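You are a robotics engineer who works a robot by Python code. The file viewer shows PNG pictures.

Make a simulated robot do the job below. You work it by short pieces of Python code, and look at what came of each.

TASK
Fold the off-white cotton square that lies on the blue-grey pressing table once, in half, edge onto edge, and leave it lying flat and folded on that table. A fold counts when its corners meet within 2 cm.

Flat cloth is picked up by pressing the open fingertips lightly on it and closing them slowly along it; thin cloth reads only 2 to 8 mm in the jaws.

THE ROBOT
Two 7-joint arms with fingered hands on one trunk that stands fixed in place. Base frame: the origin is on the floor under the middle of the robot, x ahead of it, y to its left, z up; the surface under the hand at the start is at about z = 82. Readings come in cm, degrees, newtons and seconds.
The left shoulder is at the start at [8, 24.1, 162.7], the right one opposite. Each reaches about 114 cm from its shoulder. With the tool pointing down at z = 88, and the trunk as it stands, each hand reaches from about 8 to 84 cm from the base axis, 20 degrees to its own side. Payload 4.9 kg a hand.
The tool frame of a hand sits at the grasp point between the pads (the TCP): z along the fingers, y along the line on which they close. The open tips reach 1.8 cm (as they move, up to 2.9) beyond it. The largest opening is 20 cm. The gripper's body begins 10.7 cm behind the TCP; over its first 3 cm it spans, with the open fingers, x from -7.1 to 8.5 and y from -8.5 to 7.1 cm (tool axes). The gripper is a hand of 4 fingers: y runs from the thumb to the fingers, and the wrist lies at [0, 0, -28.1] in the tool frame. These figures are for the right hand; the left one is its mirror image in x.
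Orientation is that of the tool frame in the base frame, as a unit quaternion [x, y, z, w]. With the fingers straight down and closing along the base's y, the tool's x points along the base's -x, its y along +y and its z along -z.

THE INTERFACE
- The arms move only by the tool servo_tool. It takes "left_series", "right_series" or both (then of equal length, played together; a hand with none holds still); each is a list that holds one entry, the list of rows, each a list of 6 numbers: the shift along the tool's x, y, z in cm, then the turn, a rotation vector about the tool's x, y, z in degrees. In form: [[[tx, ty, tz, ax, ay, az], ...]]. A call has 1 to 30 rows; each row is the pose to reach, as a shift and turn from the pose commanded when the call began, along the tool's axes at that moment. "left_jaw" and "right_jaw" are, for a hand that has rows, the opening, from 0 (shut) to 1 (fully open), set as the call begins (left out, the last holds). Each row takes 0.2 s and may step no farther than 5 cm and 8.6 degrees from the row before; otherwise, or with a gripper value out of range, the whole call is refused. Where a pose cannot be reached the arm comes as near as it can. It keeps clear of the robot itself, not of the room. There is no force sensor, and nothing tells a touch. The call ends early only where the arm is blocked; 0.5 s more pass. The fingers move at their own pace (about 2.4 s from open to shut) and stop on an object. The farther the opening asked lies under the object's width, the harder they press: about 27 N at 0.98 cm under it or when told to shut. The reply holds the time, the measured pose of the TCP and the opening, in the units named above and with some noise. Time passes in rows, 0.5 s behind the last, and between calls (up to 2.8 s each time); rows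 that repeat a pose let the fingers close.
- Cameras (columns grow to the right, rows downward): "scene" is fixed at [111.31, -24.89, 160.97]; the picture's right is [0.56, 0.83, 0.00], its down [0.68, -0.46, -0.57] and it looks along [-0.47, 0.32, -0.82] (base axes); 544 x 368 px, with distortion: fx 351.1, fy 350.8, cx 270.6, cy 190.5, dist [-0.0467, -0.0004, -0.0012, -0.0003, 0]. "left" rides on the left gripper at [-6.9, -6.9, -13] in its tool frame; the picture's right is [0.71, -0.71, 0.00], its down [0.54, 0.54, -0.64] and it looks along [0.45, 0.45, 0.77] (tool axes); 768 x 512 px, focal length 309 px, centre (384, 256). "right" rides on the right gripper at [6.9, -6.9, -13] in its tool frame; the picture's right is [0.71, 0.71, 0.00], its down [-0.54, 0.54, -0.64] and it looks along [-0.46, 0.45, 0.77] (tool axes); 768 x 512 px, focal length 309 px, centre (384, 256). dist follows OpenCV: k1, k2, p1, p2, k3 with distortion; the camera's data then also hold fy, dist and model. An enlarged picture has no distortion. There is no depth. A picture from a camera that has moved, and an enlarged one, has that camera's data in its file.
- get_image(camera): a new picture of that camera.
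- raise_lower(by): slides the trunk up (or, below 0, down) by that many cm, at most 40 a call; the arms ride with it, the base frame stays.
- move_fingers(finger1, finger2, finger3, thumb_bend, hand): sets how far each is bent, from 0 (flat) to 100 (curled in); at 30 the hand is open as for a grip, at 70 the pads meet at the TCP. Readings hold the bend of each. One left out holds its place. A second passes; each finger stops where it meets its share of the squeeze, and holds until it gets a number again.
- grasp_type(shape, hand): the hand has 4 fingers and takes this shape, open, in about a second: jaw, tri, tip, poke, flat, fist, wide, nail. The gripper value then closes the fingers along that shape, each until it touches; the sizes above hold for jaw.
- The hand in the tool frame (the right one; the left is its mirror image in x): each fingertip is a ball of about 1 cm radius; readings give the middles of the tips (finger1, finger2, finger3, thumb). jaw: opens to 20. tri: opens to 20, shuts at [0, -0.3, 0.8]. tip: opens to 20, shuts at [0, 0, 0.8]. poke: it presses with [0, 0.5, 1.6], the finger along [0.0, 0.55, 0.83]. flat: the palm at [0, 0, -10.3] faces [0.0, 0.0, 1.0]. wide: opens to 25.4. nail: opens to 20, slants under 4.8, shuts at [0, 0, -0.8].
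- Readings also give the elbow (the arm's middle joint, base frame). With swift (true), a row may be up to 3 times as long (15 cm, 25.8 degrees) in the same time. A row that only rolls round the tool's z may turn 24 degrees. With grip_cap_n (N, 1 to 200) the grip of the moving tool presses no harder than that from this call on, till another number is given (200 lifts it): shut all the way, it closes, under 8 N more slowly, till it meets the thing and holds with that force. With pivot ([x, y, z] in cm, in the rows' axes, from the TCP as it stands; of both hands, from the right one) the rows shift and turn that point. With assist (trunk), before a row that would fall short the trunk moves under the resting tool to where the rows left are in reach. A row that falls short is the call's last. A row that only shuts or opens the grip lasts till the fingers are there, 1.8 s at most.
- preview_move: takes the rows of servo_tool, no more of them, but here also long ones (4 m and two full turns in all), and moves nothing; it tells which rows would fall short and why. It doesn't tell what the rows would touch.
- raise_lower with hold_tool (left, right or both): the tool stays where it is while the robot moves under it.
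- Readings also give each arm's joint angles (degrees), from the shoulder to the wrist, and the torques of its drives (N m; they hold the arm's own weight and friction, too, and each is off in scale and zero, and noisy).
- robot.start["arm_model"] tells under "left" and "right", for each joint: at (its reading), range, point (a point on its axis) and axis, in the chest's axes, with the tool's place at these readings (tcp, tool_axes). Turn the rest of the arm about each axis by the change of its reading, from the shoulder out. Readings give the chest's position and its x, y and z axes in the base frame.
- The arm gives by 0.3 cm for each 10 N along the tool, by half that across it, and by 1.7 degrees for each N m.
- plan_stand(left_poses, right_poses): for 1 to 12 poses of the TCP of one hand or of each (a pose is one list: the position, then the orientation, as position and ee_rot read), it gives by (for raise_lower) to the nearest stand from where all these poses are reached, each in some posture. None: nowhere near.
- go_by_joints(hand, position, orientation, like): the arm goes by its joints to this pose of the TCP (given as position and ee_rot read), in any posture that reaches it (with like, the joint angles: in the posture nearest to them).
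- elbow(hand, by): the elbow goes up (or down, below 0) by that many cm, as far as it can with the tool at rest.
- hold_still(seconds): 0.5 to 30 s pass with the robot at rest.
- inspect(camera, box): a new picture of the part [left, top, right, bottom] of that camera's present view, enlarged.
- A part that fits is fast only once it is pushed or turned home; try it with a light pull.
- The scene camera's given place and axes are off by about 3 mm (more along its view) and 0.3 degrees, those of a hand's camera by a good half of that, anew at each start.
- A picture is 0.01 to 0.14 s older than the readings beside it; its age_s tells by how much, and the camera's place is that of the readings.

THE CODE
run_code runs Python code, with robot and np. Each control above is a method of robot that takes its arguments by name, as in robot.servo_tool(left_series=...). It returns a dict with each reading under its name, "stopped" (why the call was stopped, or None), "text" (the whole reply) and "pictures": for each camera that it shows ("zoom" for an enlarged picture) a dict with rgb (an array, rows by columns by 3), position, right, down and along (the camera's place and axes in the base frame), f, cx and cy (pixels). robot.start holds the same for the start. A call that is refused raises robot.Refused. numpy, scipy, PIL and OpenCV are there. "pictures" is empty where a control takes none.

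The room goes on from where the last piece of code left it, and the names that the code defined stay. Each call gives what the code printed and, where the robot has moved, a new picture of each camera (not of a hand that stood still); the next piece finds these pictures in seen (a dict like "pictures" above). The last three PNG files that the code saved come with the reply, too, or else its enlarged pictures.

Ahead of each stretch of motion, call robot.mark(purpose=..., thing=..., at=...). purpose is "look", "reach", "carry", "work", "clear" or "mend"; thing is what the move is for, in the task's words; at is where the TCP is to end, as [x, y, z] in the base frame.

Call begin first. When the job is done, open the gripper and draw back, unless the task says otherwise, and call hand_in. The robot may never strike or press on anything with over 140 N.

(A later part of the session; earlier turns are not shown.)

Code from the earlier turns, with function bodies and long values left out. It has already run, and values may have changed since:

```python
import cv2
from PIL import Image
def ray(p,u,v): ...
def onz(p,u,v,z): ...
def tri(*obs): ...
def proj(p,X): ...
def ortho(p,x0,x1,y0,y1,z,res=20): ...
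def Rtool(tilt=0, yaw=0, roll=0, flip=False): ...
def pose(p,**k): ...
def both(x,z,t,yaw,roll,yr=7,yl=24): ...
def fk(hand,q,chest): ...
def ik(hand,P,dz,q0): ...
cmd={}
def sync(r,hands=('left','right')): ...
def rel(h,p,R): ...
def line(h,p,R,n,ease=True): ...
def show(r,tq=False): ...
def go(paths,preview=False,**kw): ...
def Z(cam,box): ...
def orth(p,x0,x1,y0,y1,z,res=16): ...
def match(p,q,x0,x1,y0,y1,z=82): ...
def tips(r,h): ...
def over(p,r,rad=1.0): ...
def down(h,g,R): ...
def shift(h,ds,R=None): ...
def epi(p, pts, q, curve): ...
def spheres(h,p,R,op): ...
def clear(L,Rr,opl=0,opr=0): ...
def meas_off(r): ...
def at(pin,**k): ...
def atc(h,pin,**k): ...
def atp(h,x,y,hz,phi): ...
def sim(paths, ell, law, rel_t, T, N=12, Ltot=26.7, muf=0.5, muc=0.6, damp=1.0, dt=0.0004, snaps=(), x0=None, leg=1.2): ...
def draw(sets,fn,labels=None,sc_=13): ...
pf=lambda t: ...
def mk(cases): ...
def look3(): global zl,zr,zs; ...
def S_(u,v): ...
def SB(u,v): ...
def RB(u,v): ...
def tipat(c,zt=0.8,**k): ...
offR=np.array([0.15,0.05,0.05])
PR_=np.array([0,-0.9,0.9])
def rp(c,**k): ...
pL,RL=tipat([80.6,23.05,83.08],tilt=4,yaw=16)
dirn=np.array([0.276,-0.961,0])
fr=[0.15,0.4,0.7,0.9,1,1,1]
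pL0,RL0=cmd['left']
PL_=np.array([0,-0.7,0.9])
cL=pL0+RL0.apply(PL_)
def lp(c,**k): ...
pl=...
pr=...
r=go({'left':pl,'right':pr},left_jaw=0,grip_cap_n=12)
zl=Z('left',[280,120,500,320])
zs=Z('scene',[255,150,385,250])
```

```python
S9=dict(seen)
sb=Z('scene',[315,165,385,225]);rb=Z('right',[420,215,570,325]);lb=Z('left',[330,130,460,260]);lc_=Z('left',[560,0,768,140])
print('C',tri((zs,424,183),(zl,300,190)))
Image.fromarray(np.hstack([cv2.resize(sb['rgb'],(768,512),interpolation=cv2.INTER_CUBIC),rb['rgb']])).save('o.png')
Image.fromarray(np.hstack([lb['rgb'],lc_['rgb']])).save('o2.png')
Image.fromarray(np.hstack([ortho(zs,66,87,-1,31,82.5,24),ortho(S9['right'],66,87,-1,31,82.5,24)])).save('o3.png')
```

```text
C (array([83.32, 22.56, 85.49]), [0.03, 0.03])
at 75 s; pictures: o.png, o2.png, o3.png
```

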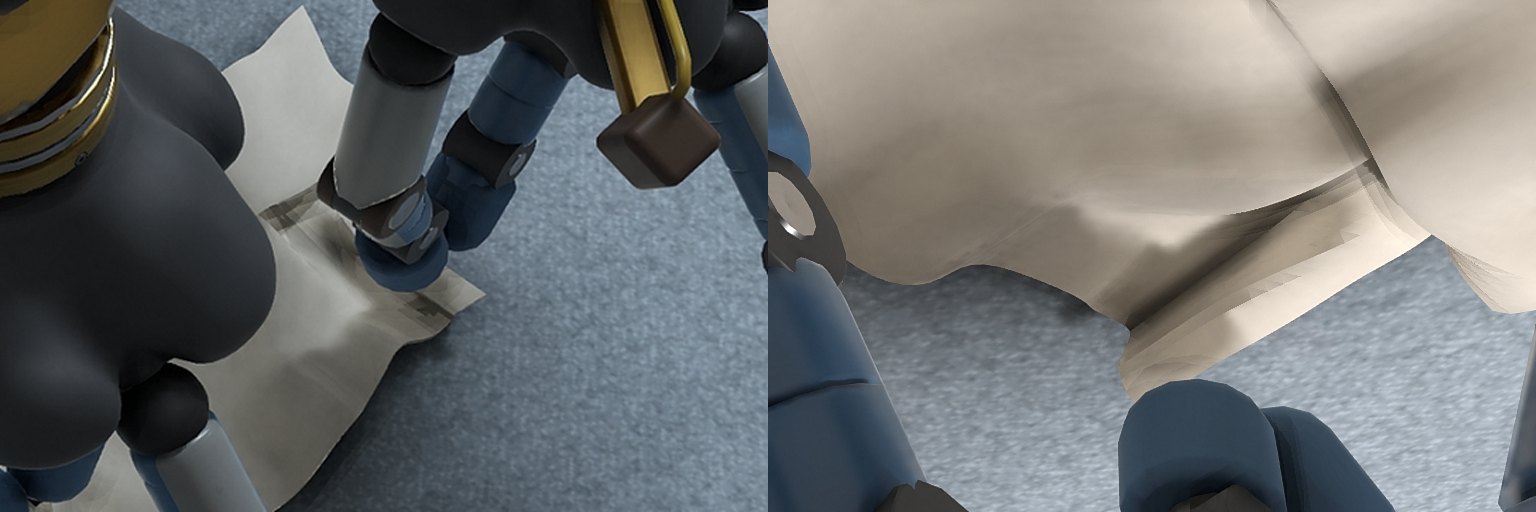

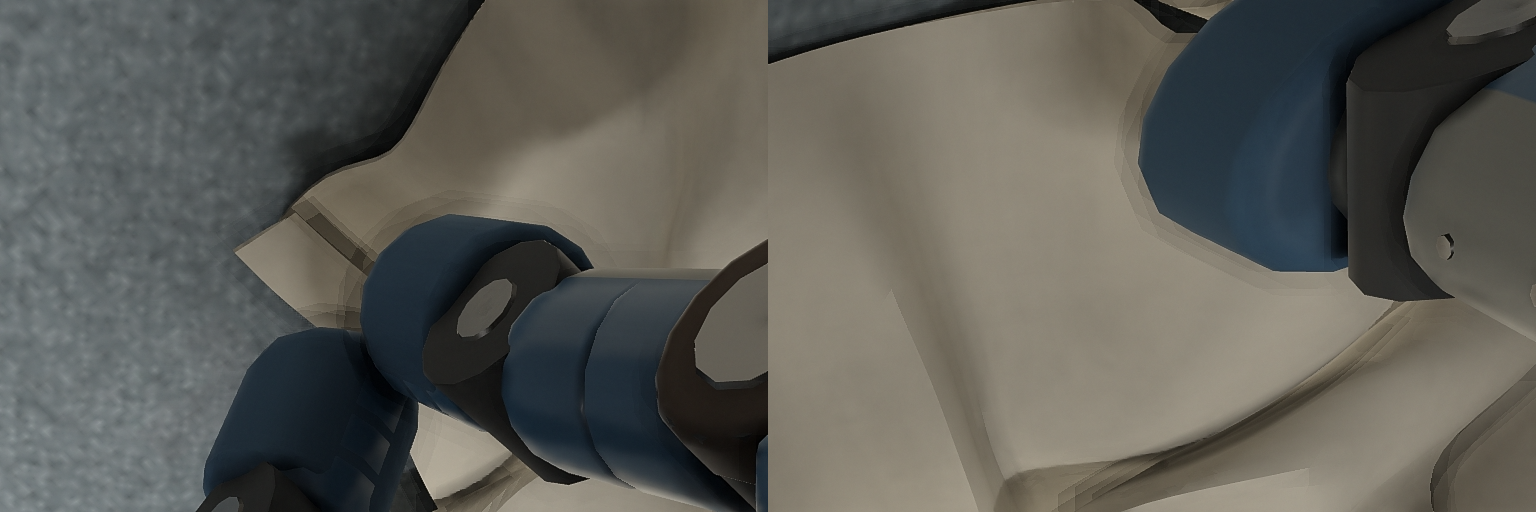

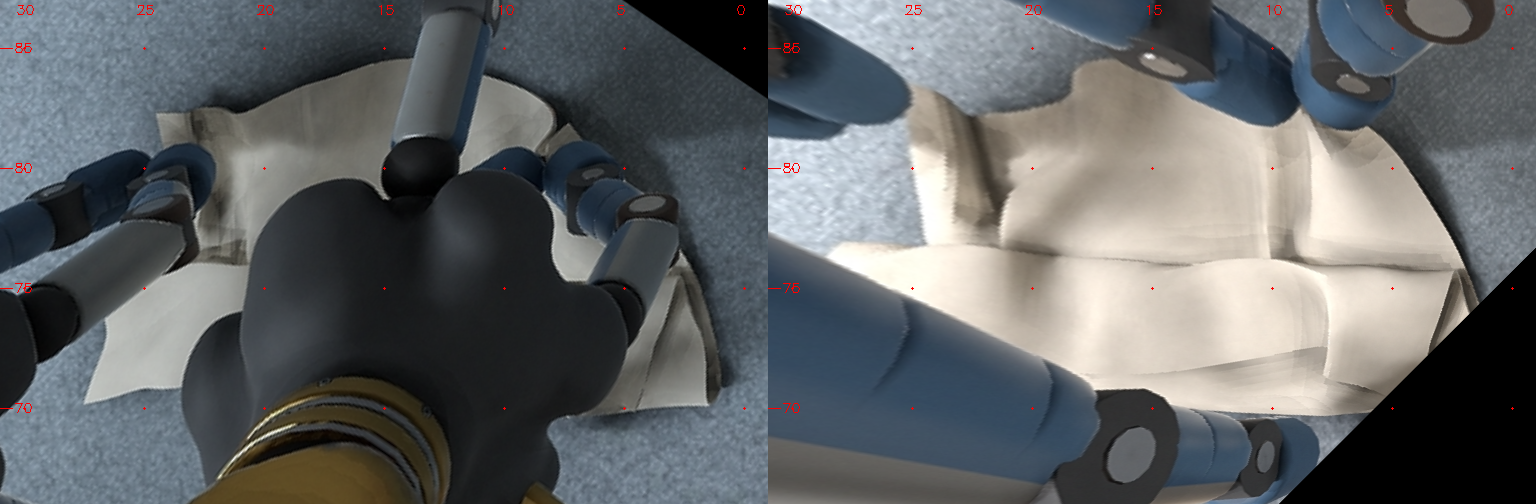

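```python
pL,RL=tipat([81.15,22.15,83.12],tilt=4,yaw=7)
pl=line('left',pL+[0,0,1.9],RL,3)+[(pL+[0,0,dz],RL) for dz in(1.1,0.55,0.2,0)]
pr=[rp([81.3,6.3,86.1],tilt=4,roll=11),rp([81.3,6.2,85.9],tilt=4,roll=13)]+[rp([81.3,6.1,85.7],tilt=4,roll=14)]*5
print([clear(l,q,3.6,0) for l,q in zip(pl,pr)])
robot.mark(purpose='mend',thing='off-white cotton square, pinch the far left corner again',at=list(map(float,pL)))
r=go({'left':pl,'right':pr},left_jaw=0.185)
show(r,True);print(tips(r,'left'),tips(r,'right'))
zr=Z('right',[430,220,590,340]);zl=Z('left',[280,120,500,320]);zs=Z('scene',[315,160,385,220])
```

```text
[1.9, 2.03, 1.95, 2.13, 2.23, 2.28, 2.32]
t 76.7 stopped None
left [81.2, 22.3, 83.88] err [ 0.11  0.16 -0.04] [ 0.1  -0.01 -0.  ] gap 3.72 tips [[-14.55, 0.01, -1.35], [-0.08, 2.82, 0.82], [14.55, -0.08, -1.35], [0.03, -2.84, 0.78]] bend [0.0, 63.0, 0.0, 62.0]
   q [29.6, 50.0, -62.2, 70.6, 40.5, -93.5, 124.4] tq [-0.78, 31.0, 10.22, 9.22, -0.03, 0.16, -0.2]
right [81.29, 6.69, 86.69] err [ 0.2  -0.02 -0.05] [-0.1   0.06  0.15] gap 0.27 tips [[11.62, -0.04, 0.69], [0.15, -0.11, 0.79], [-11.56, -0.04, 0.62], [-0.05, -1.81, 0.79]] bend [26.0, 71.0, 27.0, 67.0]
   q [-29.8, 44.8, 22.1, 61.2, -2.7, -96.4, -77.4] tq [0.54, 33.34, -4.44, 9.22, 0.16, 0.18, -0.16]
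[[95.51 24.06 86.25]
 [80.99 25.12 83.07]
 [66.71 20.44 84.21]
 [81.57 19.49 83.09]] [[69.74  6.98 85.24]
 [81.19  6.77 85.89]
 [92.87  6.64 86.85]
 [81.4   5.12 85.49]]
at 77 s; pictures: scene, right, left, 204_zoom.png, 205_zoom.png, 206_zoom.png
```

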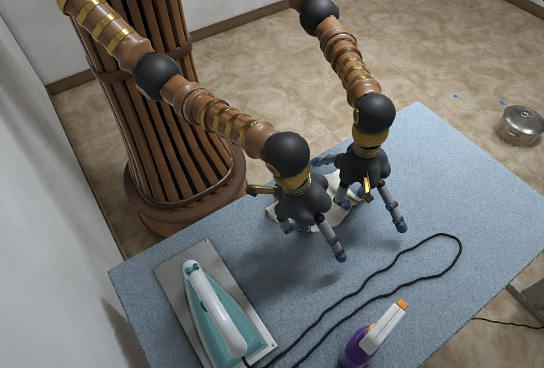

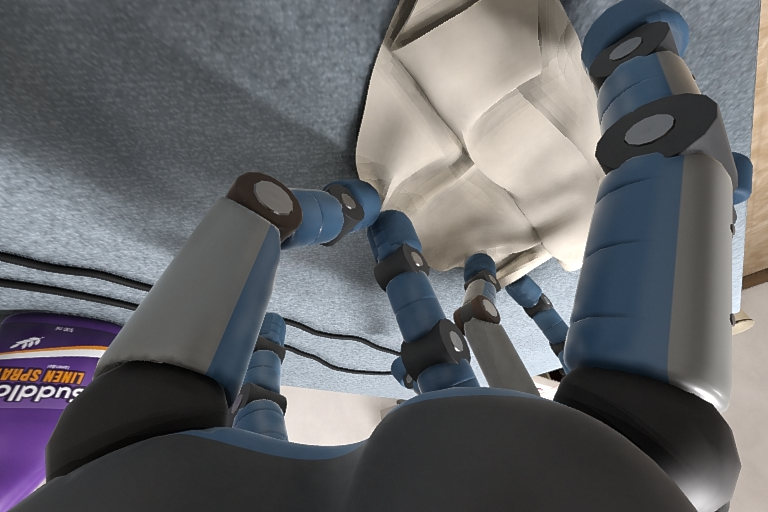

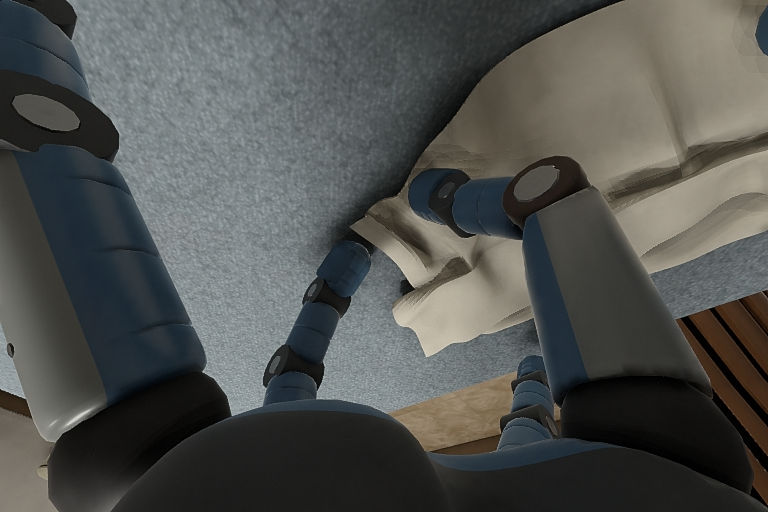

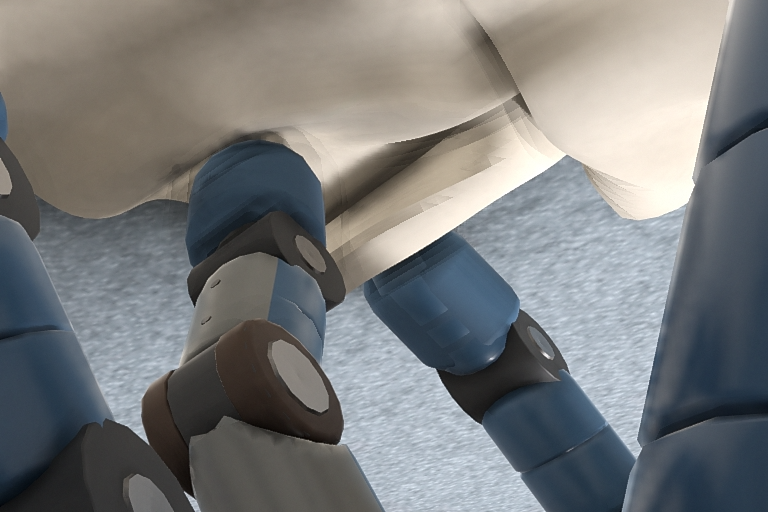

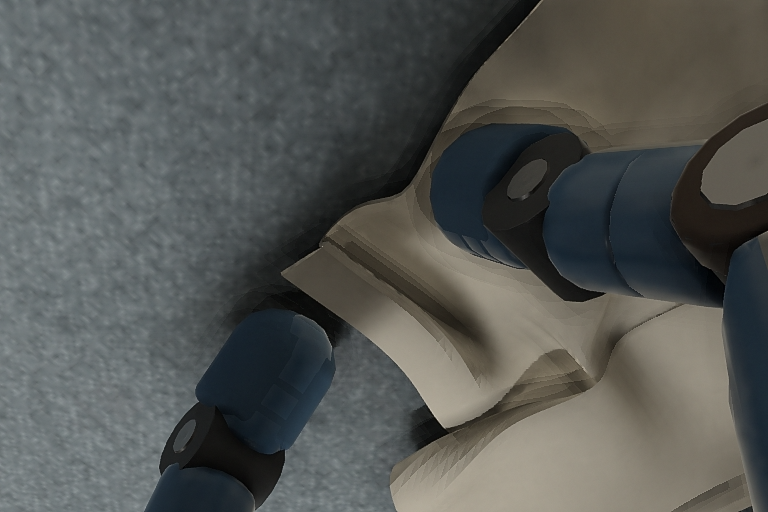

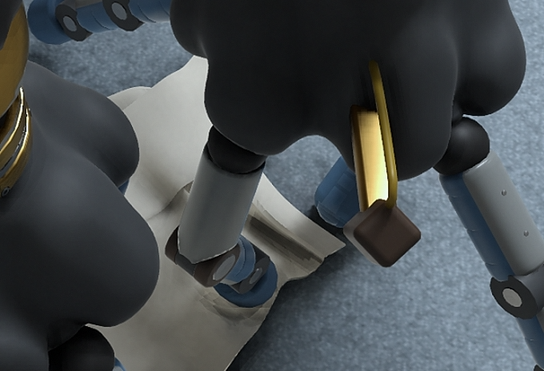

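```python
r=go({'left':shift('left',[[0,-0.15,-0.05],[0,-0.3,-0.05],[0,-0.4,0],[0,-0.4,0.05],[0,-0.4,0.05],[0,-0.4,0.05]])},left_jaw=0,grip_cap_n=12)
show(r,True);print(tips(r,'left'))
zr=Z('right',[430,220,590,340]);zl=Z('left',[320,150,470,300]);zs=Z('scene',[315,160,385,220])
```

```text
t 78.3 stopped None
left [81.08, 21.81, 84.1] err [-0.01  0.07  0.13] [ 0.1  -0.01  0.01] gap 0.0 tips [[-14.55, 0.01, -1.35], [-0.05, 0.88, 0.89], [14.55, -0.08, -1.35], [0.01, -1.06, 0.87]] bend [0.0, 70.0, 0.0, 70.0]
   q [29.3, 49.9, -62.1, 70.7, 40.4, -93.6, 124.7] tq [-0.67, 29.9, 9.11, 8.17, -0.02, 0.19, -0.13]
right [81.28, 6.71, 86.7] err [ 0.19  0.   -0.04] [-0.1   0.06  0.15] gap 0.27 tips [[11.62, -0.04, 0.69], [0.15, -0.11, 0.79], [-11.56, -0.04, 0.62], [-0.05, -1.81, 0.79]] bend [26.0, 71.0, 27.0, 67.0]
   q [-29.8, 44.8, 22.1, 61.2, -2.7, -96.4, -77.4] tq [0.88, 33.14, -4.42, 9.25, 0.19, 0.29, -0.21]
[[95.39 23.57 86.47]
 [81.08 22.7  83.22]
 [66.59 19.95 84.42]
 [81.26 20.77 83.23]]
at 78 s; pictures: scene, left, 209_zoom.png, 210_zoom.png, 211_zoom.png
```

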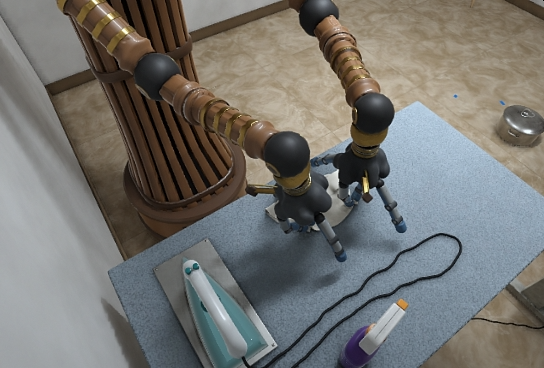

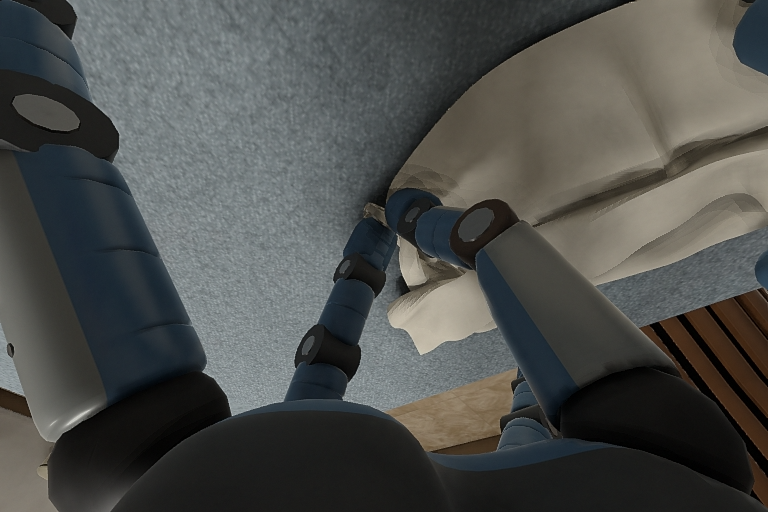

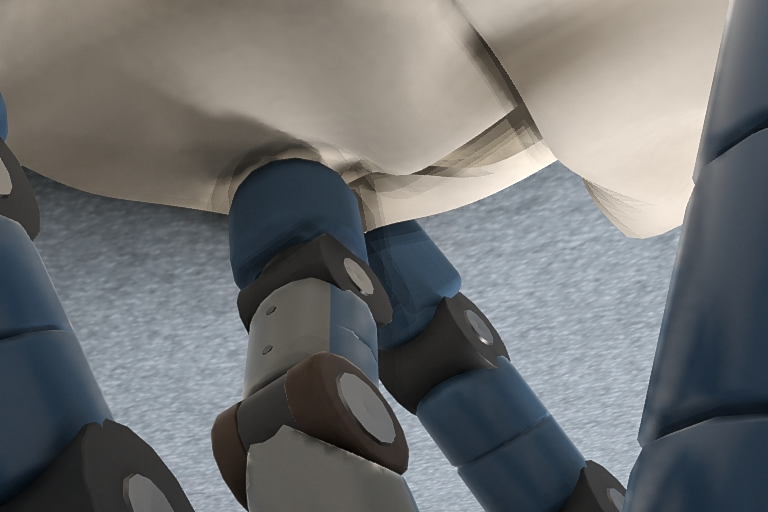

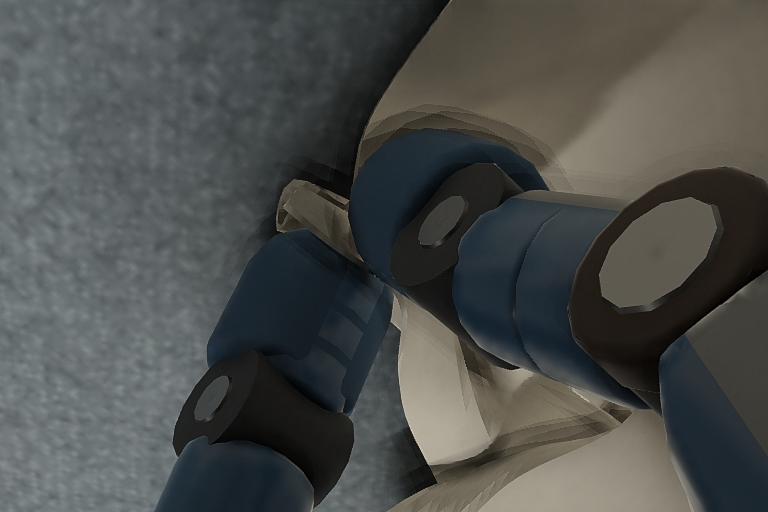

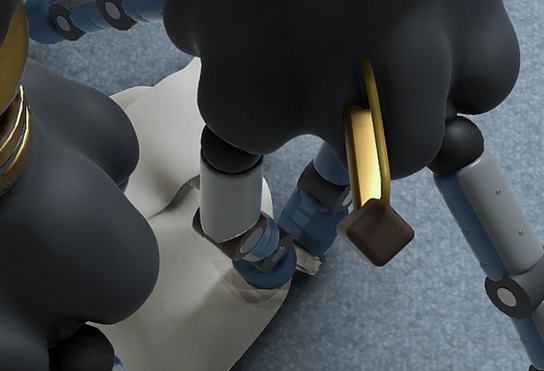

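```python
pL0,RL0=cmd['left']
PL_=np.array([0,-0.1,0.9]);cL=pL0+RL0.apply(PL_);print(cL)
pl=[lp(cL+[0,0,0.5],tilt=4,yaw=7),lp(cL+[0,0,1.2],tilt=4,yaw=7,roll=-1.5),lp(cL+[0,0,2.0],tilt=4,yaw=6,roll=-3.5),lp(cL+[0,0,2.8],tilt=4,yaw=5,roll=-5.5),lp(cL+[0,0,3.4],tilt=4,yaw=4,roll=-7)]
pr=[cmd['right'],rp([81.3,6.1,85.7],tilt=4,roll=13.5),rp([81.3,6.15,85.9],tilt=4,roll=12),rp([81.3,6.2,86.2],tilt=4,roll=10.5),rp([81.3,6.2,86.5],tilt=4,roll=9)]
print([clear(l,q,0,0) for l,q in zip(pl,pr)])
robot.mark(purpose='work',thing='off-white cotton square, lift it by the far edge',at=list(map(float,pl[-1][0])))
r=go({'left':pl,'right':pr})
show(r,True);print(tips(r,'left'),tips(r,'right'))
zr=Z('right',[280,100,600,340]);zl=Z('left',[280,120,500,320]);zs=Z('scene',[255,150,385,250])
```

```text
[81.17 21.65 83.07]
[2.22, 2.33, 2.21, 2.05, 1.95]
t 80.0 stopped None
left [81.09, 21.83, 87.28] err [-0.01 -0.03 -0.07] [-0.03 -0.14  0.13] gap 0.0 tips [[-11.6, -0.04, 0.54], [-0.01, 0.44, 1.1], [11.6, 0.02, 0.64], [0.02, -0.87, 0.77]] bend [26.0, 69.0, 26.0, 70.0]
   q [31.7, 49.6, -58.4, 73.6, 45.6, -94.8, 119.8] tq [-1.3, 32.88, 10.66, 10.3, 0.38, 0.48, -0.09]
right [81.26, 6.94, 87.59] err [0.17 0.04 0.11] [-0.05  0.08  0.09] gap 0.27 tips [[11.62, -0.04, 0.69], [0.15, -0.11, 0.79], [-11.56, -0.04, 0.62], [-0.05, -1.81, 0.79]] bend [26.0, 71.0, 27.0, 67.0]
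   q [-30.1, 46.3, 19.6, 59.7, -6.5, -97.6, -75.5] tq [1.24, 33.58, -4.31, 9.43, -0.03, 0.24, -0.24]
[[92.67 22.65 87.48]
 [81.15 22.14 86.14]
 [69.6  20.85 85.91]
 [81.19 20.88 86.62]] [[69.71  7.12 86.12]
 [81.16  6.96 86.78]
 [92.84  6.89 87.75]
 [81.37  5.27 86.53]]
at 80 s; pictures: scene, right, left, 214_zoom.png, 215_zoom.png, 216_zoom.png
```

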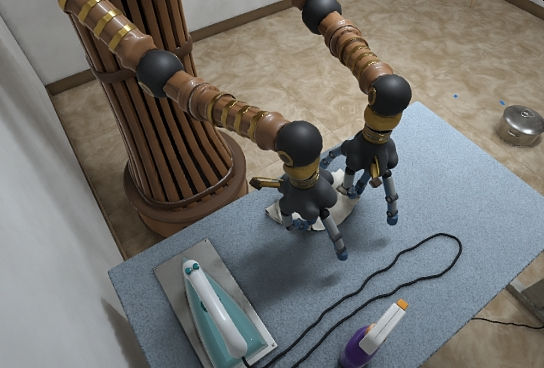

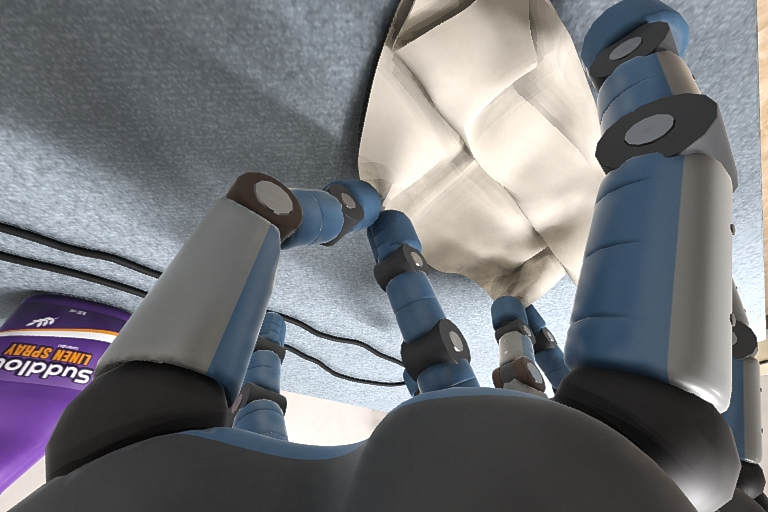

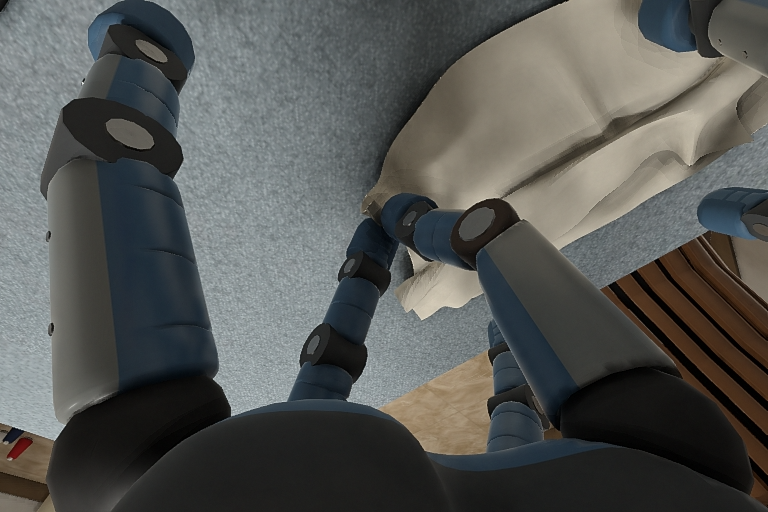

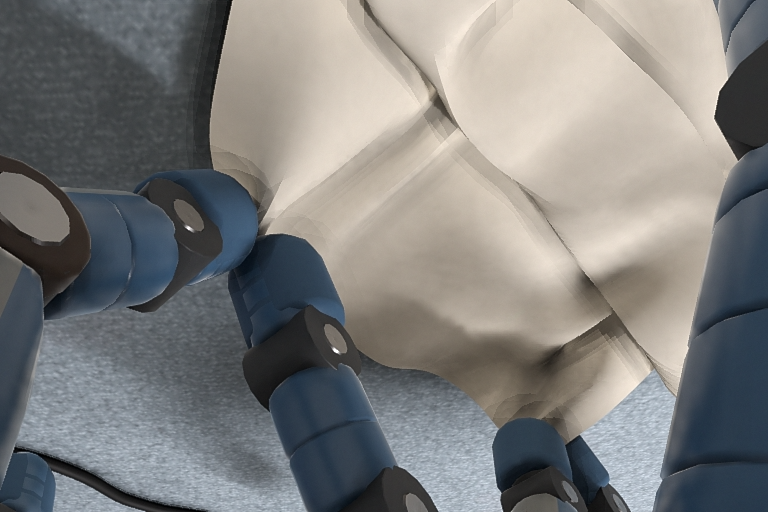

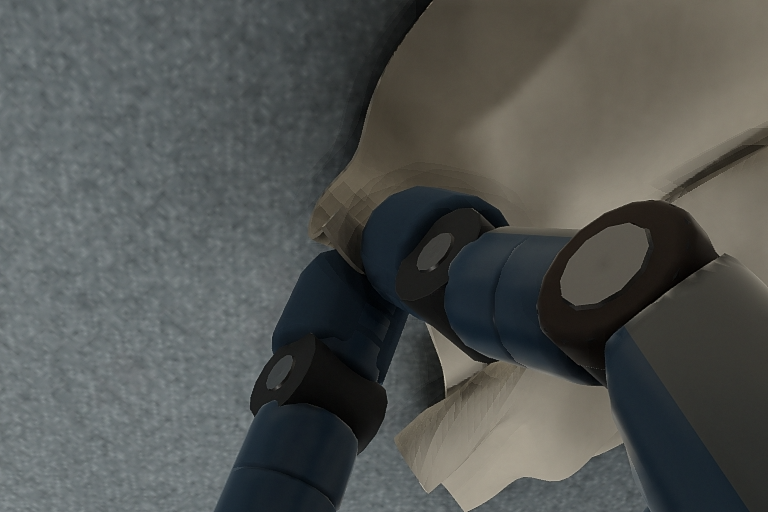

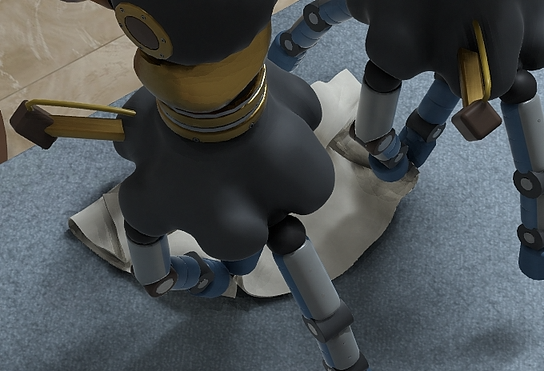

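```python
robot.mark(purpose='work',thing='off-white cotton square, lift it by the far edge',at=[81.2,6.9,98.6])
r=robot.raise_lower(by=11)
for h in cmd: cmd[h]=(cmd[h][0]+[0,0,11],cmd[h][1])
show(r,True);print(r['chest position'])
zs=Z('scene',[250,120,400,250])
```

```text
t 82.0 stopped None
left [81.18, 21.95, 98.31] err [ 0.08  0.09 -0.04] [-0.02  0.06 -0.23] gap 0.0 tips [[-11.62, 0.05, 0.7], [-0.01, 0.44, 1.1], [11.55, -0.06, 0.68], [0.02, -0.87, 0.77]] bend [26.0, 69.0, 26.0, 70.0]
   q [32.1, 50.1, -59.3, 73.6, 46.4, -94.4, 119.7] tq [-1.38, 32.55, 10.88, 9.81, 0.36, 0.32, -0.07]
right [81.35, 7.01, 98.38] err [ 0.26  0.11 -0.1 ] [-0.05  0.08  0.09] gap 0.27 tips [[11.62, -0.04, 0.69], [0.15, -0.11, 0.79], [-11.56, -0.04, 0.62], [-0.05, -1.81, 0.79]] bend [26.0, 71.0, 27.0, 67.0]
   q [-30.3, 46.3, 19.8, 59.6, -6.6, -97.6, -75.5] tq [0.74, 33.21, -4.26, 9.24, -0.12, -0.06, -0.17]
[0.85, 0.3, 148.62]
at 82 s; pictures: scene, right, left, 219_zoom.png
```

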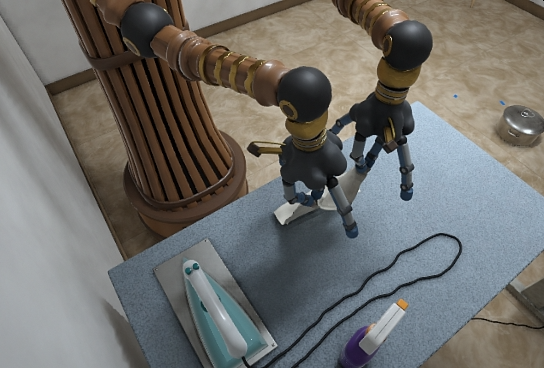

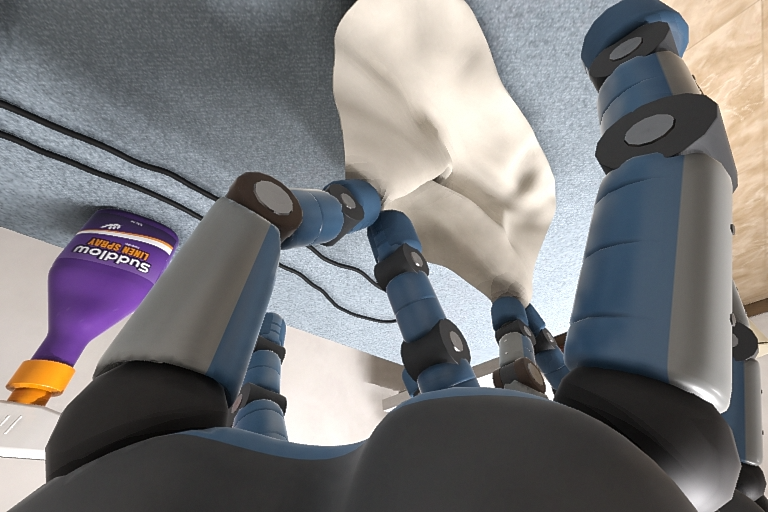

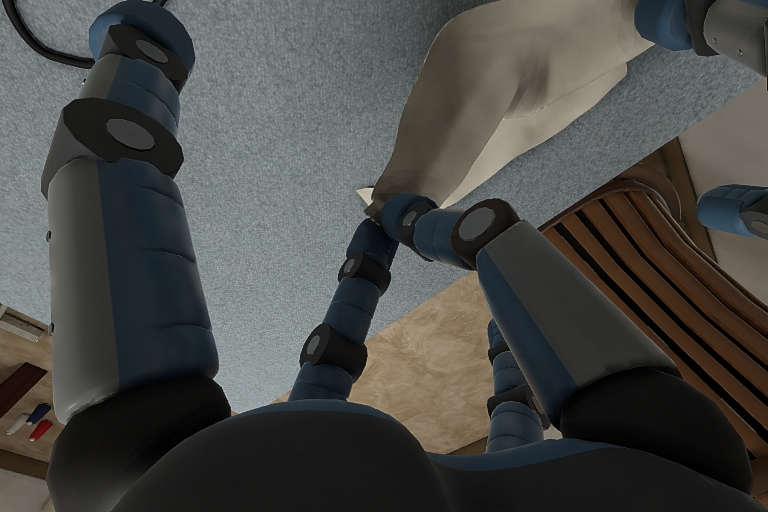

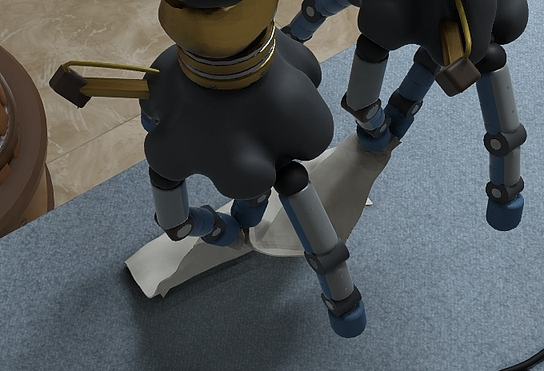

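```python
offR=np.array([0.2,0.07,0.0])
N=8;T=[0.5*t+0.5*(3*t*t-2*t**3) for t in np.arange(1,N+1)/N]
pl=[lp([81.2+2.8*t,21.65+1.2*t,97.45+12.6*t],tilt=4+14*t,yaw=4-4*t,roll=-7+2*t) for t in T]
pr=[rp([81.3+2.7*t,6.2-0.4*t,97.5+12.5*t],tilt=4+14*t,roll=9-3*t) for t in T]
print([clear(l,q,0,0) for l,q in zip(pl,pr)])
pv=go({'left':pl,'right':pr},preview=True)['text'];print(pv)
if pv.startswith('every row'):
    robot.mark(purpose='work',thing='off-white cotton square, lift it until it hangs free',at=list(map(float,pr[-1][0])))
    r=go({'left':pl,'right':pr})
    show(r,True);print(tips(r,'left'),tips(r,'right'))
    zs=Z('scene',[260,120,420,260]);zr=Z('right',[250,0,620,340]);zl=Z('left',[300,0,768,300])
```

```text
[2.05, 2.16, 2.29, 2.44, 2.6, 2.75, 2.88, 2.97]
every row is in reach
left fingertips at the last pose, as now bent (base frame): [[95.0, 23.3, 113.8], [84.1, 23.5, 109.8], [73.0, 22.7, 106.7], [84.0, 22.1, 110.2]]
right fingertips at the last pose, as now bent (base frame): [[72.9, 7.0, 106.7], [83.9, 6.6, 110.1], [94.8, 6.4, 113.9], [84.0, 4.9, 110.0]]
t 84.5 stopped None
left [83.78, 23.12, 110.99] err [0.06 0.1  0.1 ] [ 0.04 -0.09 -0.2 ] gap 0.0 tips [[-11.62, 0.05, 0.7], [-0.01, 0.44, 1.1], [11.55, -0.06, 0.68], [0.02, -0.87, 0.77]] bend [26.0, 69.0, 26.0, 70.0]
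   q [36.5, 53.2, -58.4, 88.9, 42.6, -96.0, 121.3] tq [-2.0, 31.4, 11.66, 8.98, 0.06, 0.74, -0.17]
right [83.68, 6.57, 111.07] err [0.16 0.03 0.12] [-0.12  0.36  0.25] gap 0.27 tips [[11.62, -0.04, 0.69], [0.15, -0.11, 0.79], [-11.56, -0.04, 0.62], [-0.05, -1.81, 0.79]] bend [26.0, 71.0, 27.0, 67.0]
   q [-31.3, 46.0, 14.7, 76.2, -11.1, -101.7, -74.2] tq [1.22, 32.61, -3.61, 8.89, -0.27, 0.89, -0.25]
[[ 95.04  23.38 113.92]
 [ 84.13  23.47 109.91]
 [ 73.01  22.73 106.78]
 [ 84.    22.19 110.33]] [[ 72.81   6.92 106.91]
 [ 83.78   6.54 110.26]
 [ 94.89   6.27 113.96]
 [ 83.97   4.85 110.15]]
at 86 s; pictures: scene, right, left, 223_zoom.png, 224_zoom.png, 225_zoom.png
```

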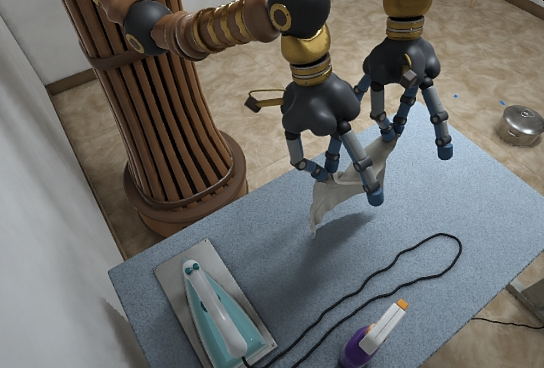

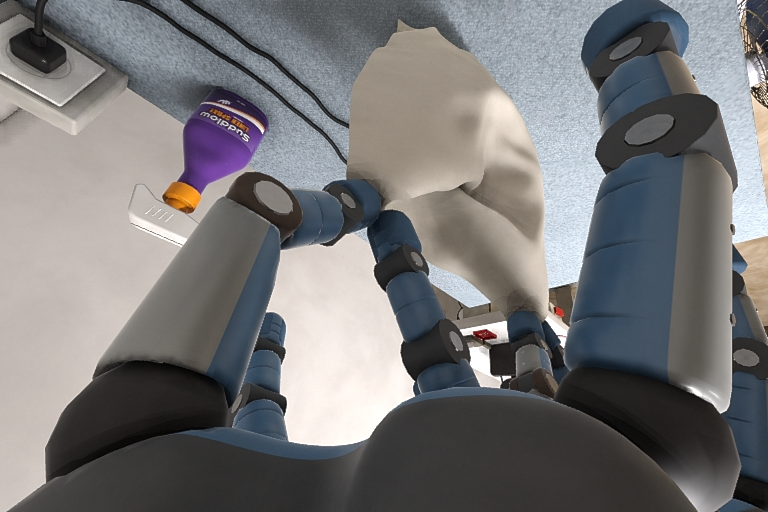

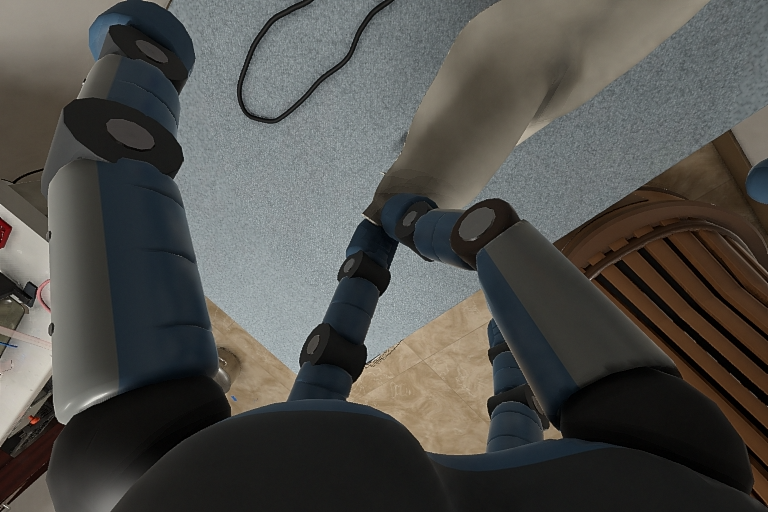

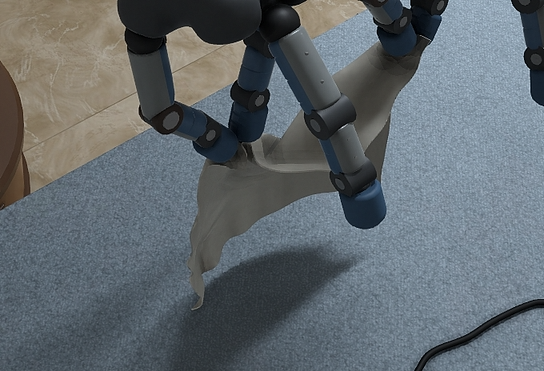

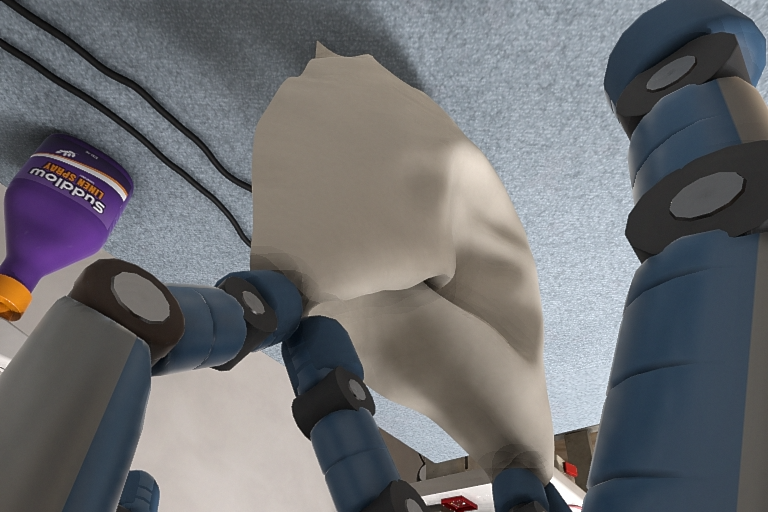

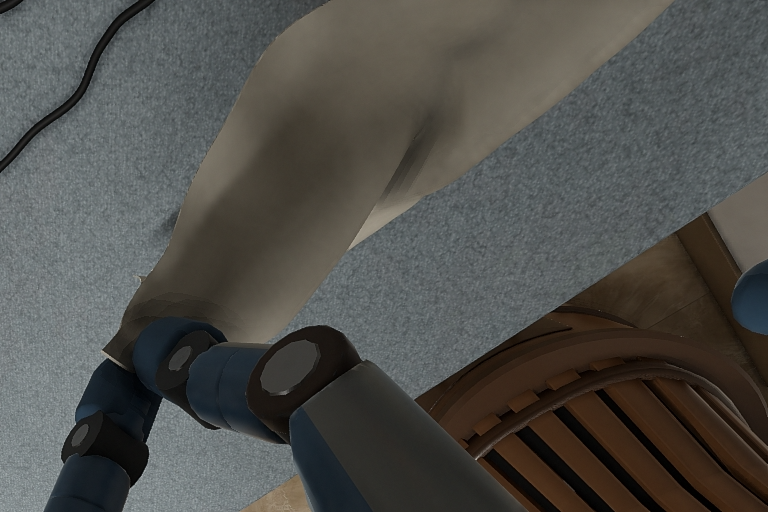

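```python
S10=dict(seen)
print('A',tri((zs,192,309),(zr,318,40)))
print('C',tri((zs,432,38),(zl,102,350)))
for z in(84,86,88):print('B?',onz(zl,138,277,z))
sb=Z('scene',[355,120,415,175]);sa=Z('scene',[300,165,370,240]);lb=Z('left',[340,110,468,240])
Image.fromarray(np.hstack([cv2.resize(x['rgb'],(816,556),interpolation=cv2.INTER_CUBIC) for x in(sa,sb)])).save('o.png');Image.fromarray(lb['rgb']).save('o2.png')
print('held edge');epi(zl,[(150,275),(175,225),(205,165),(240,100),(268,50),(310,12)],zr,[(365,385),(400,402),(430,415),(455,445),(480,470)])
print('held edge scene');epi(zl,[(150,275),(175,225),(205,165),(240,100),(268,50),(310,12)],zs,[(425,50),(412,75),(395,105),(385,140),(375,165),(355,175),(335,168),(290,165),(260,160),(250,145)])
```

```text
A (array([85.11,  4.26, 87.26]), [0.02, 0.02])
C (array([ 85.9 ,  22.77, 111.59]), [0.31, 0.31])
B? [86.62 26.11 84.  ]
B? [86.61 25.69 86.  ]
B? [86.6  25.27 88.  ]
held edge
(150, 275) [462. 452.] [ 86.25  20.71 108.1 ] 0.001
(175, 225) [437. 423.] [ 86.91  19.16 106.7 ] 0.001
(205, 165) [405. 404.] [ 87.67  17.18 106.18] 0.004
(240, 100) [373. 389.] [ 88.35  15.11 105.99] 0.0
(268, 50) [365. 385.] [ 88.43  13.96 106.4 ] 0.393
(310, 12) [365. 385.] [ 87.92  12.95 107.26] 0.738
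held edge scene
(150, 275) [382. 148.] [86.19 22.49 98.69] 0.0
(175, 225) [368. 169.] [87.13 19.91 98.78] 0.007
(205, 165) [358. 174.] [ 87.99  17.13 101.2 ] 0.004
(240, 100) [349. 173.] [ 88.58  14.86 103.75] 0.004
(268, 50) [344. 171.] [ 88.87  13.52 105.37] 0.003
(310, 12) [333. 168.] [ 88.63  12.3  106.47] 0.009
at 87 s; pictures: o.png, o2.png
```

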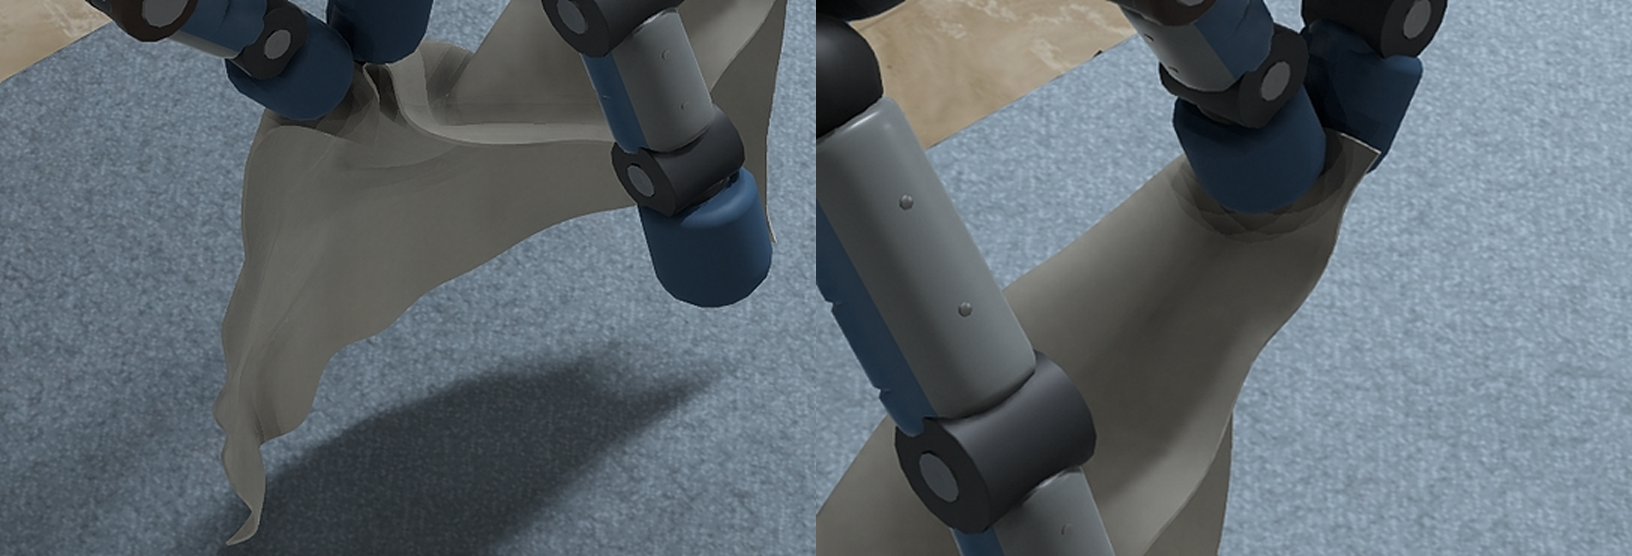

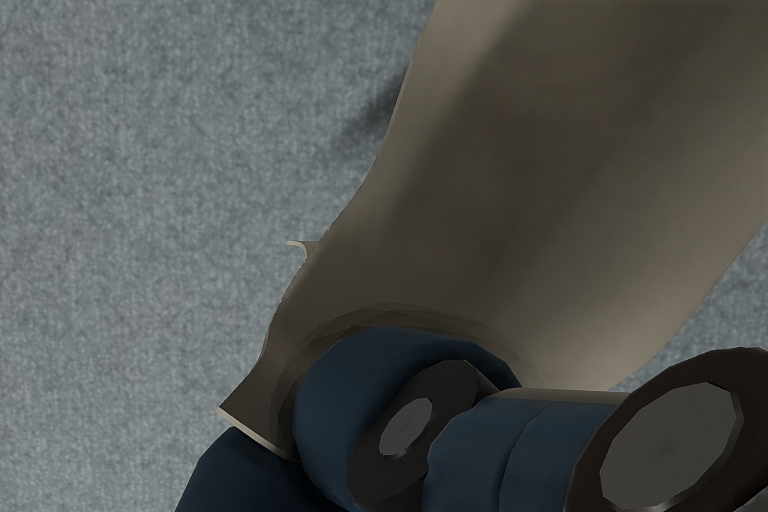

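```python
offR=np.array([0.17,0.05,0.08])
PATH=[(83.9,27.8),(83.6,27.4),(83.0,26.8),(82.1,26),(81,25),(79.6,23.9),(78.2,22.7),(76.8,21.4),(75.5,20.1),(74.2,18.8),(73,17.5),(71.8,16.2),(70.7,14.9),(69.8,13.7),(69.3,12.9)]
W=[0.2,0.5,0.78,0.95]+[1]*11
pl=[lp([x,22.85+2.5*w,82.2+h],tilt=18,yaw=0,roll=-5+2*w) for (x,h),w in zip(PATH,W)]
pr=[rp([x,5.8-0.2*w,82.2+h],tilt=18,roll=6-3*w) for (x,h),w in zip(PATH,W)]
print([clear(l,q,0,0) for l,q in zip(pl,pr)])
pv=go({'left':pl,'right':pr},preview=True)['text'];print(pv)
if pv.startswith('every row'):
    robot.mark(purpose='work',thing='off-white cotton square, lay its free half on the table',at=list(map(float,pr[-1][0])))
    r=go({'left':pl,'right':pr})
    show(r,True);print(tips(r,'left'),tips(r,'right'))
    zs=Z('scene',[250,130,400,260]);zr=Z('right',[230,0,620,340]);zl=Z('left',[200,0,700,320])
```

```text
[3.39, 4.05, 4.67, 5.05, 5.16, 5.16, 5.16, 5.16, 5.16, 5.16, 5.16, 5.16, 5.16, 5.16, 5.16]
every row is in reach
left fingertips at the last pose, as now bent (base frame): [[80.3, 25.7, 98.9], [69.4, 26.0, 94.9], [58.3, 25.4, 91.7], [69.3, 24.6, 95.3]]
right fingertips at the last pose, as now bent (base frame): [[58.2, 6.6, 91.7], [69.2, 6.3, 95.1], [80.2, 6.3, 98.9], [69.3, 4.6, 95.1]]
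t 90.8 stopped None
left [69.04, 25.56, 96.0] err [0.02 0.07 0.05] [0.08 0.17 0.11] gap 0.0 tips [[-11.62, 0.05, 0.7], [-0.01, 0.44, 1.1], [11.55, -0.06, 0.68], [0.02, -0.87, 0.77]] bend [26.0, 69.0, 26.0, 70.0]
   q [59.7, 31.5, -76.0, 106.7, 27.2, -94.0, 116.6] tq [-1.77, 18.44, 9.65, 10.58, 0.03, 0.6, -0.04]
right [68.94, 6.37, 95.95] err [ 0.09 -0.03  0.03] [-0.25  0.16  0.21] gap 0.23 tips [[11.62, -0.04, 0.69], [0.11, -0.45, 0.68], [-11.56, -0.04, 0.62], [0.06, -1.66, 0.65]] bend [26.0, 72.0, 27.0, 67.0]
   q [-39.9, 22.4, 14.1, 93.7, -10.6, -97.7, -66.9] tq [1.12, 24.56, -2.66, 9.16, -0.54, 0.51, -0.26]
[[80.32 25.78 98.89]
 [69.39 25.95 94.93]
 [58.25 25.26 91.82]
 [69.26 24.65 95.31]] [[58.09  6.49 91.74]
 [69.05  5.95 95.25]
 [80.13  6.23 98.9 ]
 [69.09  4.74 95.23]]
at 91 s; pictures: scene, right, left, 232_zoom.png, 233_zoom.png, 234_zoom.png
```

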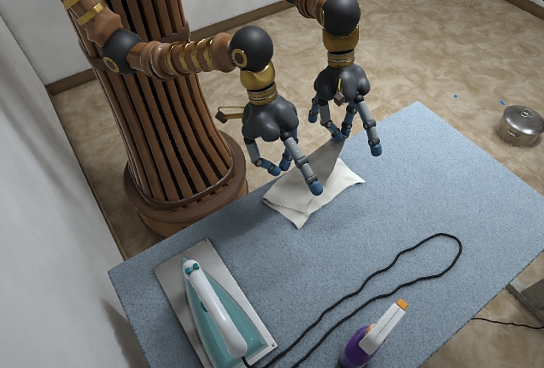

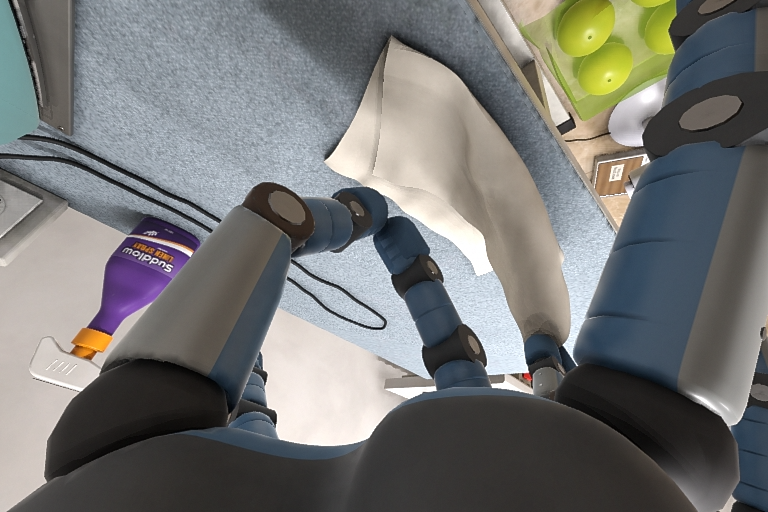

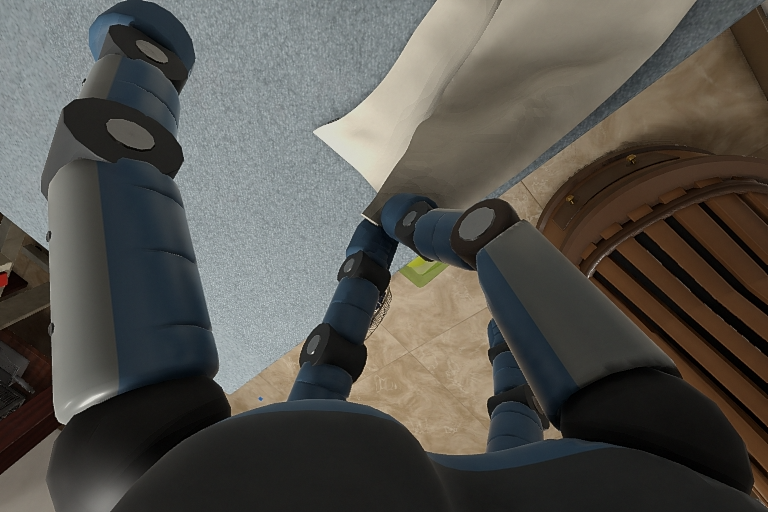

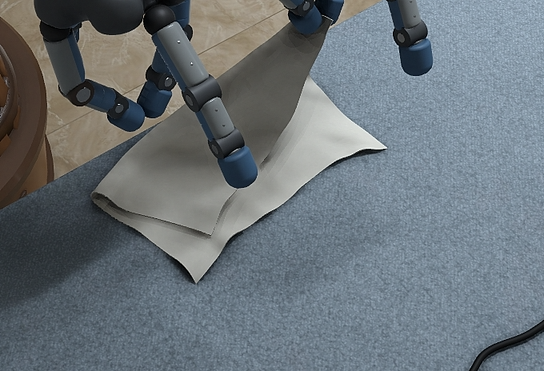

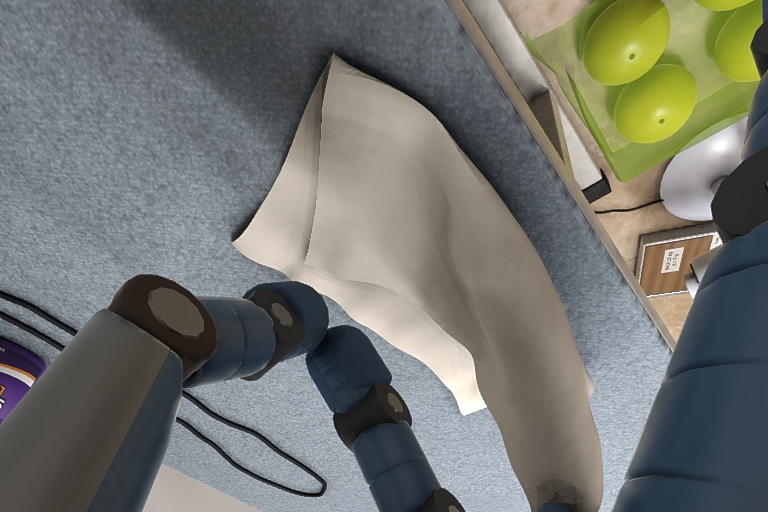

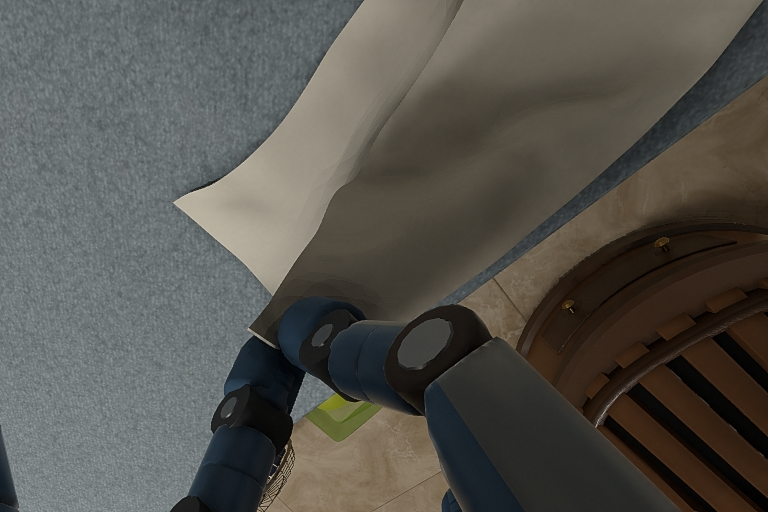

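```python
S11=dict(seen)
print('A',tri((zs,196,284),(zr,231,242)))
print('D',tri((zs,211,236),(zr,305,262)))
print('B',tri((zs,387,149),(zr,464,415)),onz(zl,172,203,82.6))
print('noseR',tri((zs,91,196),(zr,333,53)))
print('C',tri((zs,333,18),(zl,246,329)))
print('noseL',onz(zr,593,388,83))
Image.fromarray(np.hstack([ortho(zs,62,87,-1,31,82.5,24),ortho(zr,62,87,-1,31,82.5,24)])).save('o.png')
Image.fromarray(ortho(S11['left'],62,87,-1,31,82.5,24)).save('o2.png')
```

```text
A (array([80.01,  4.93, 82.13]), [0.17, 0.17])
D (array([76.96,  8.95, 82.53]), [0.15, 0.15])
B (array([78.58, 29.65, 82.08]), [0.04, 0.04]) [78.42 28.97 82.6 ]
noseR (array([67.21,  2.04, 82.9 ]), [0.23, 0.23])
C (array([71.11, 25.43, 96.5 ]), [0.29, 0.29])
noseL [67.98 29.94 83.  ]
at 91 s; pictures: o.png, o2.png
```

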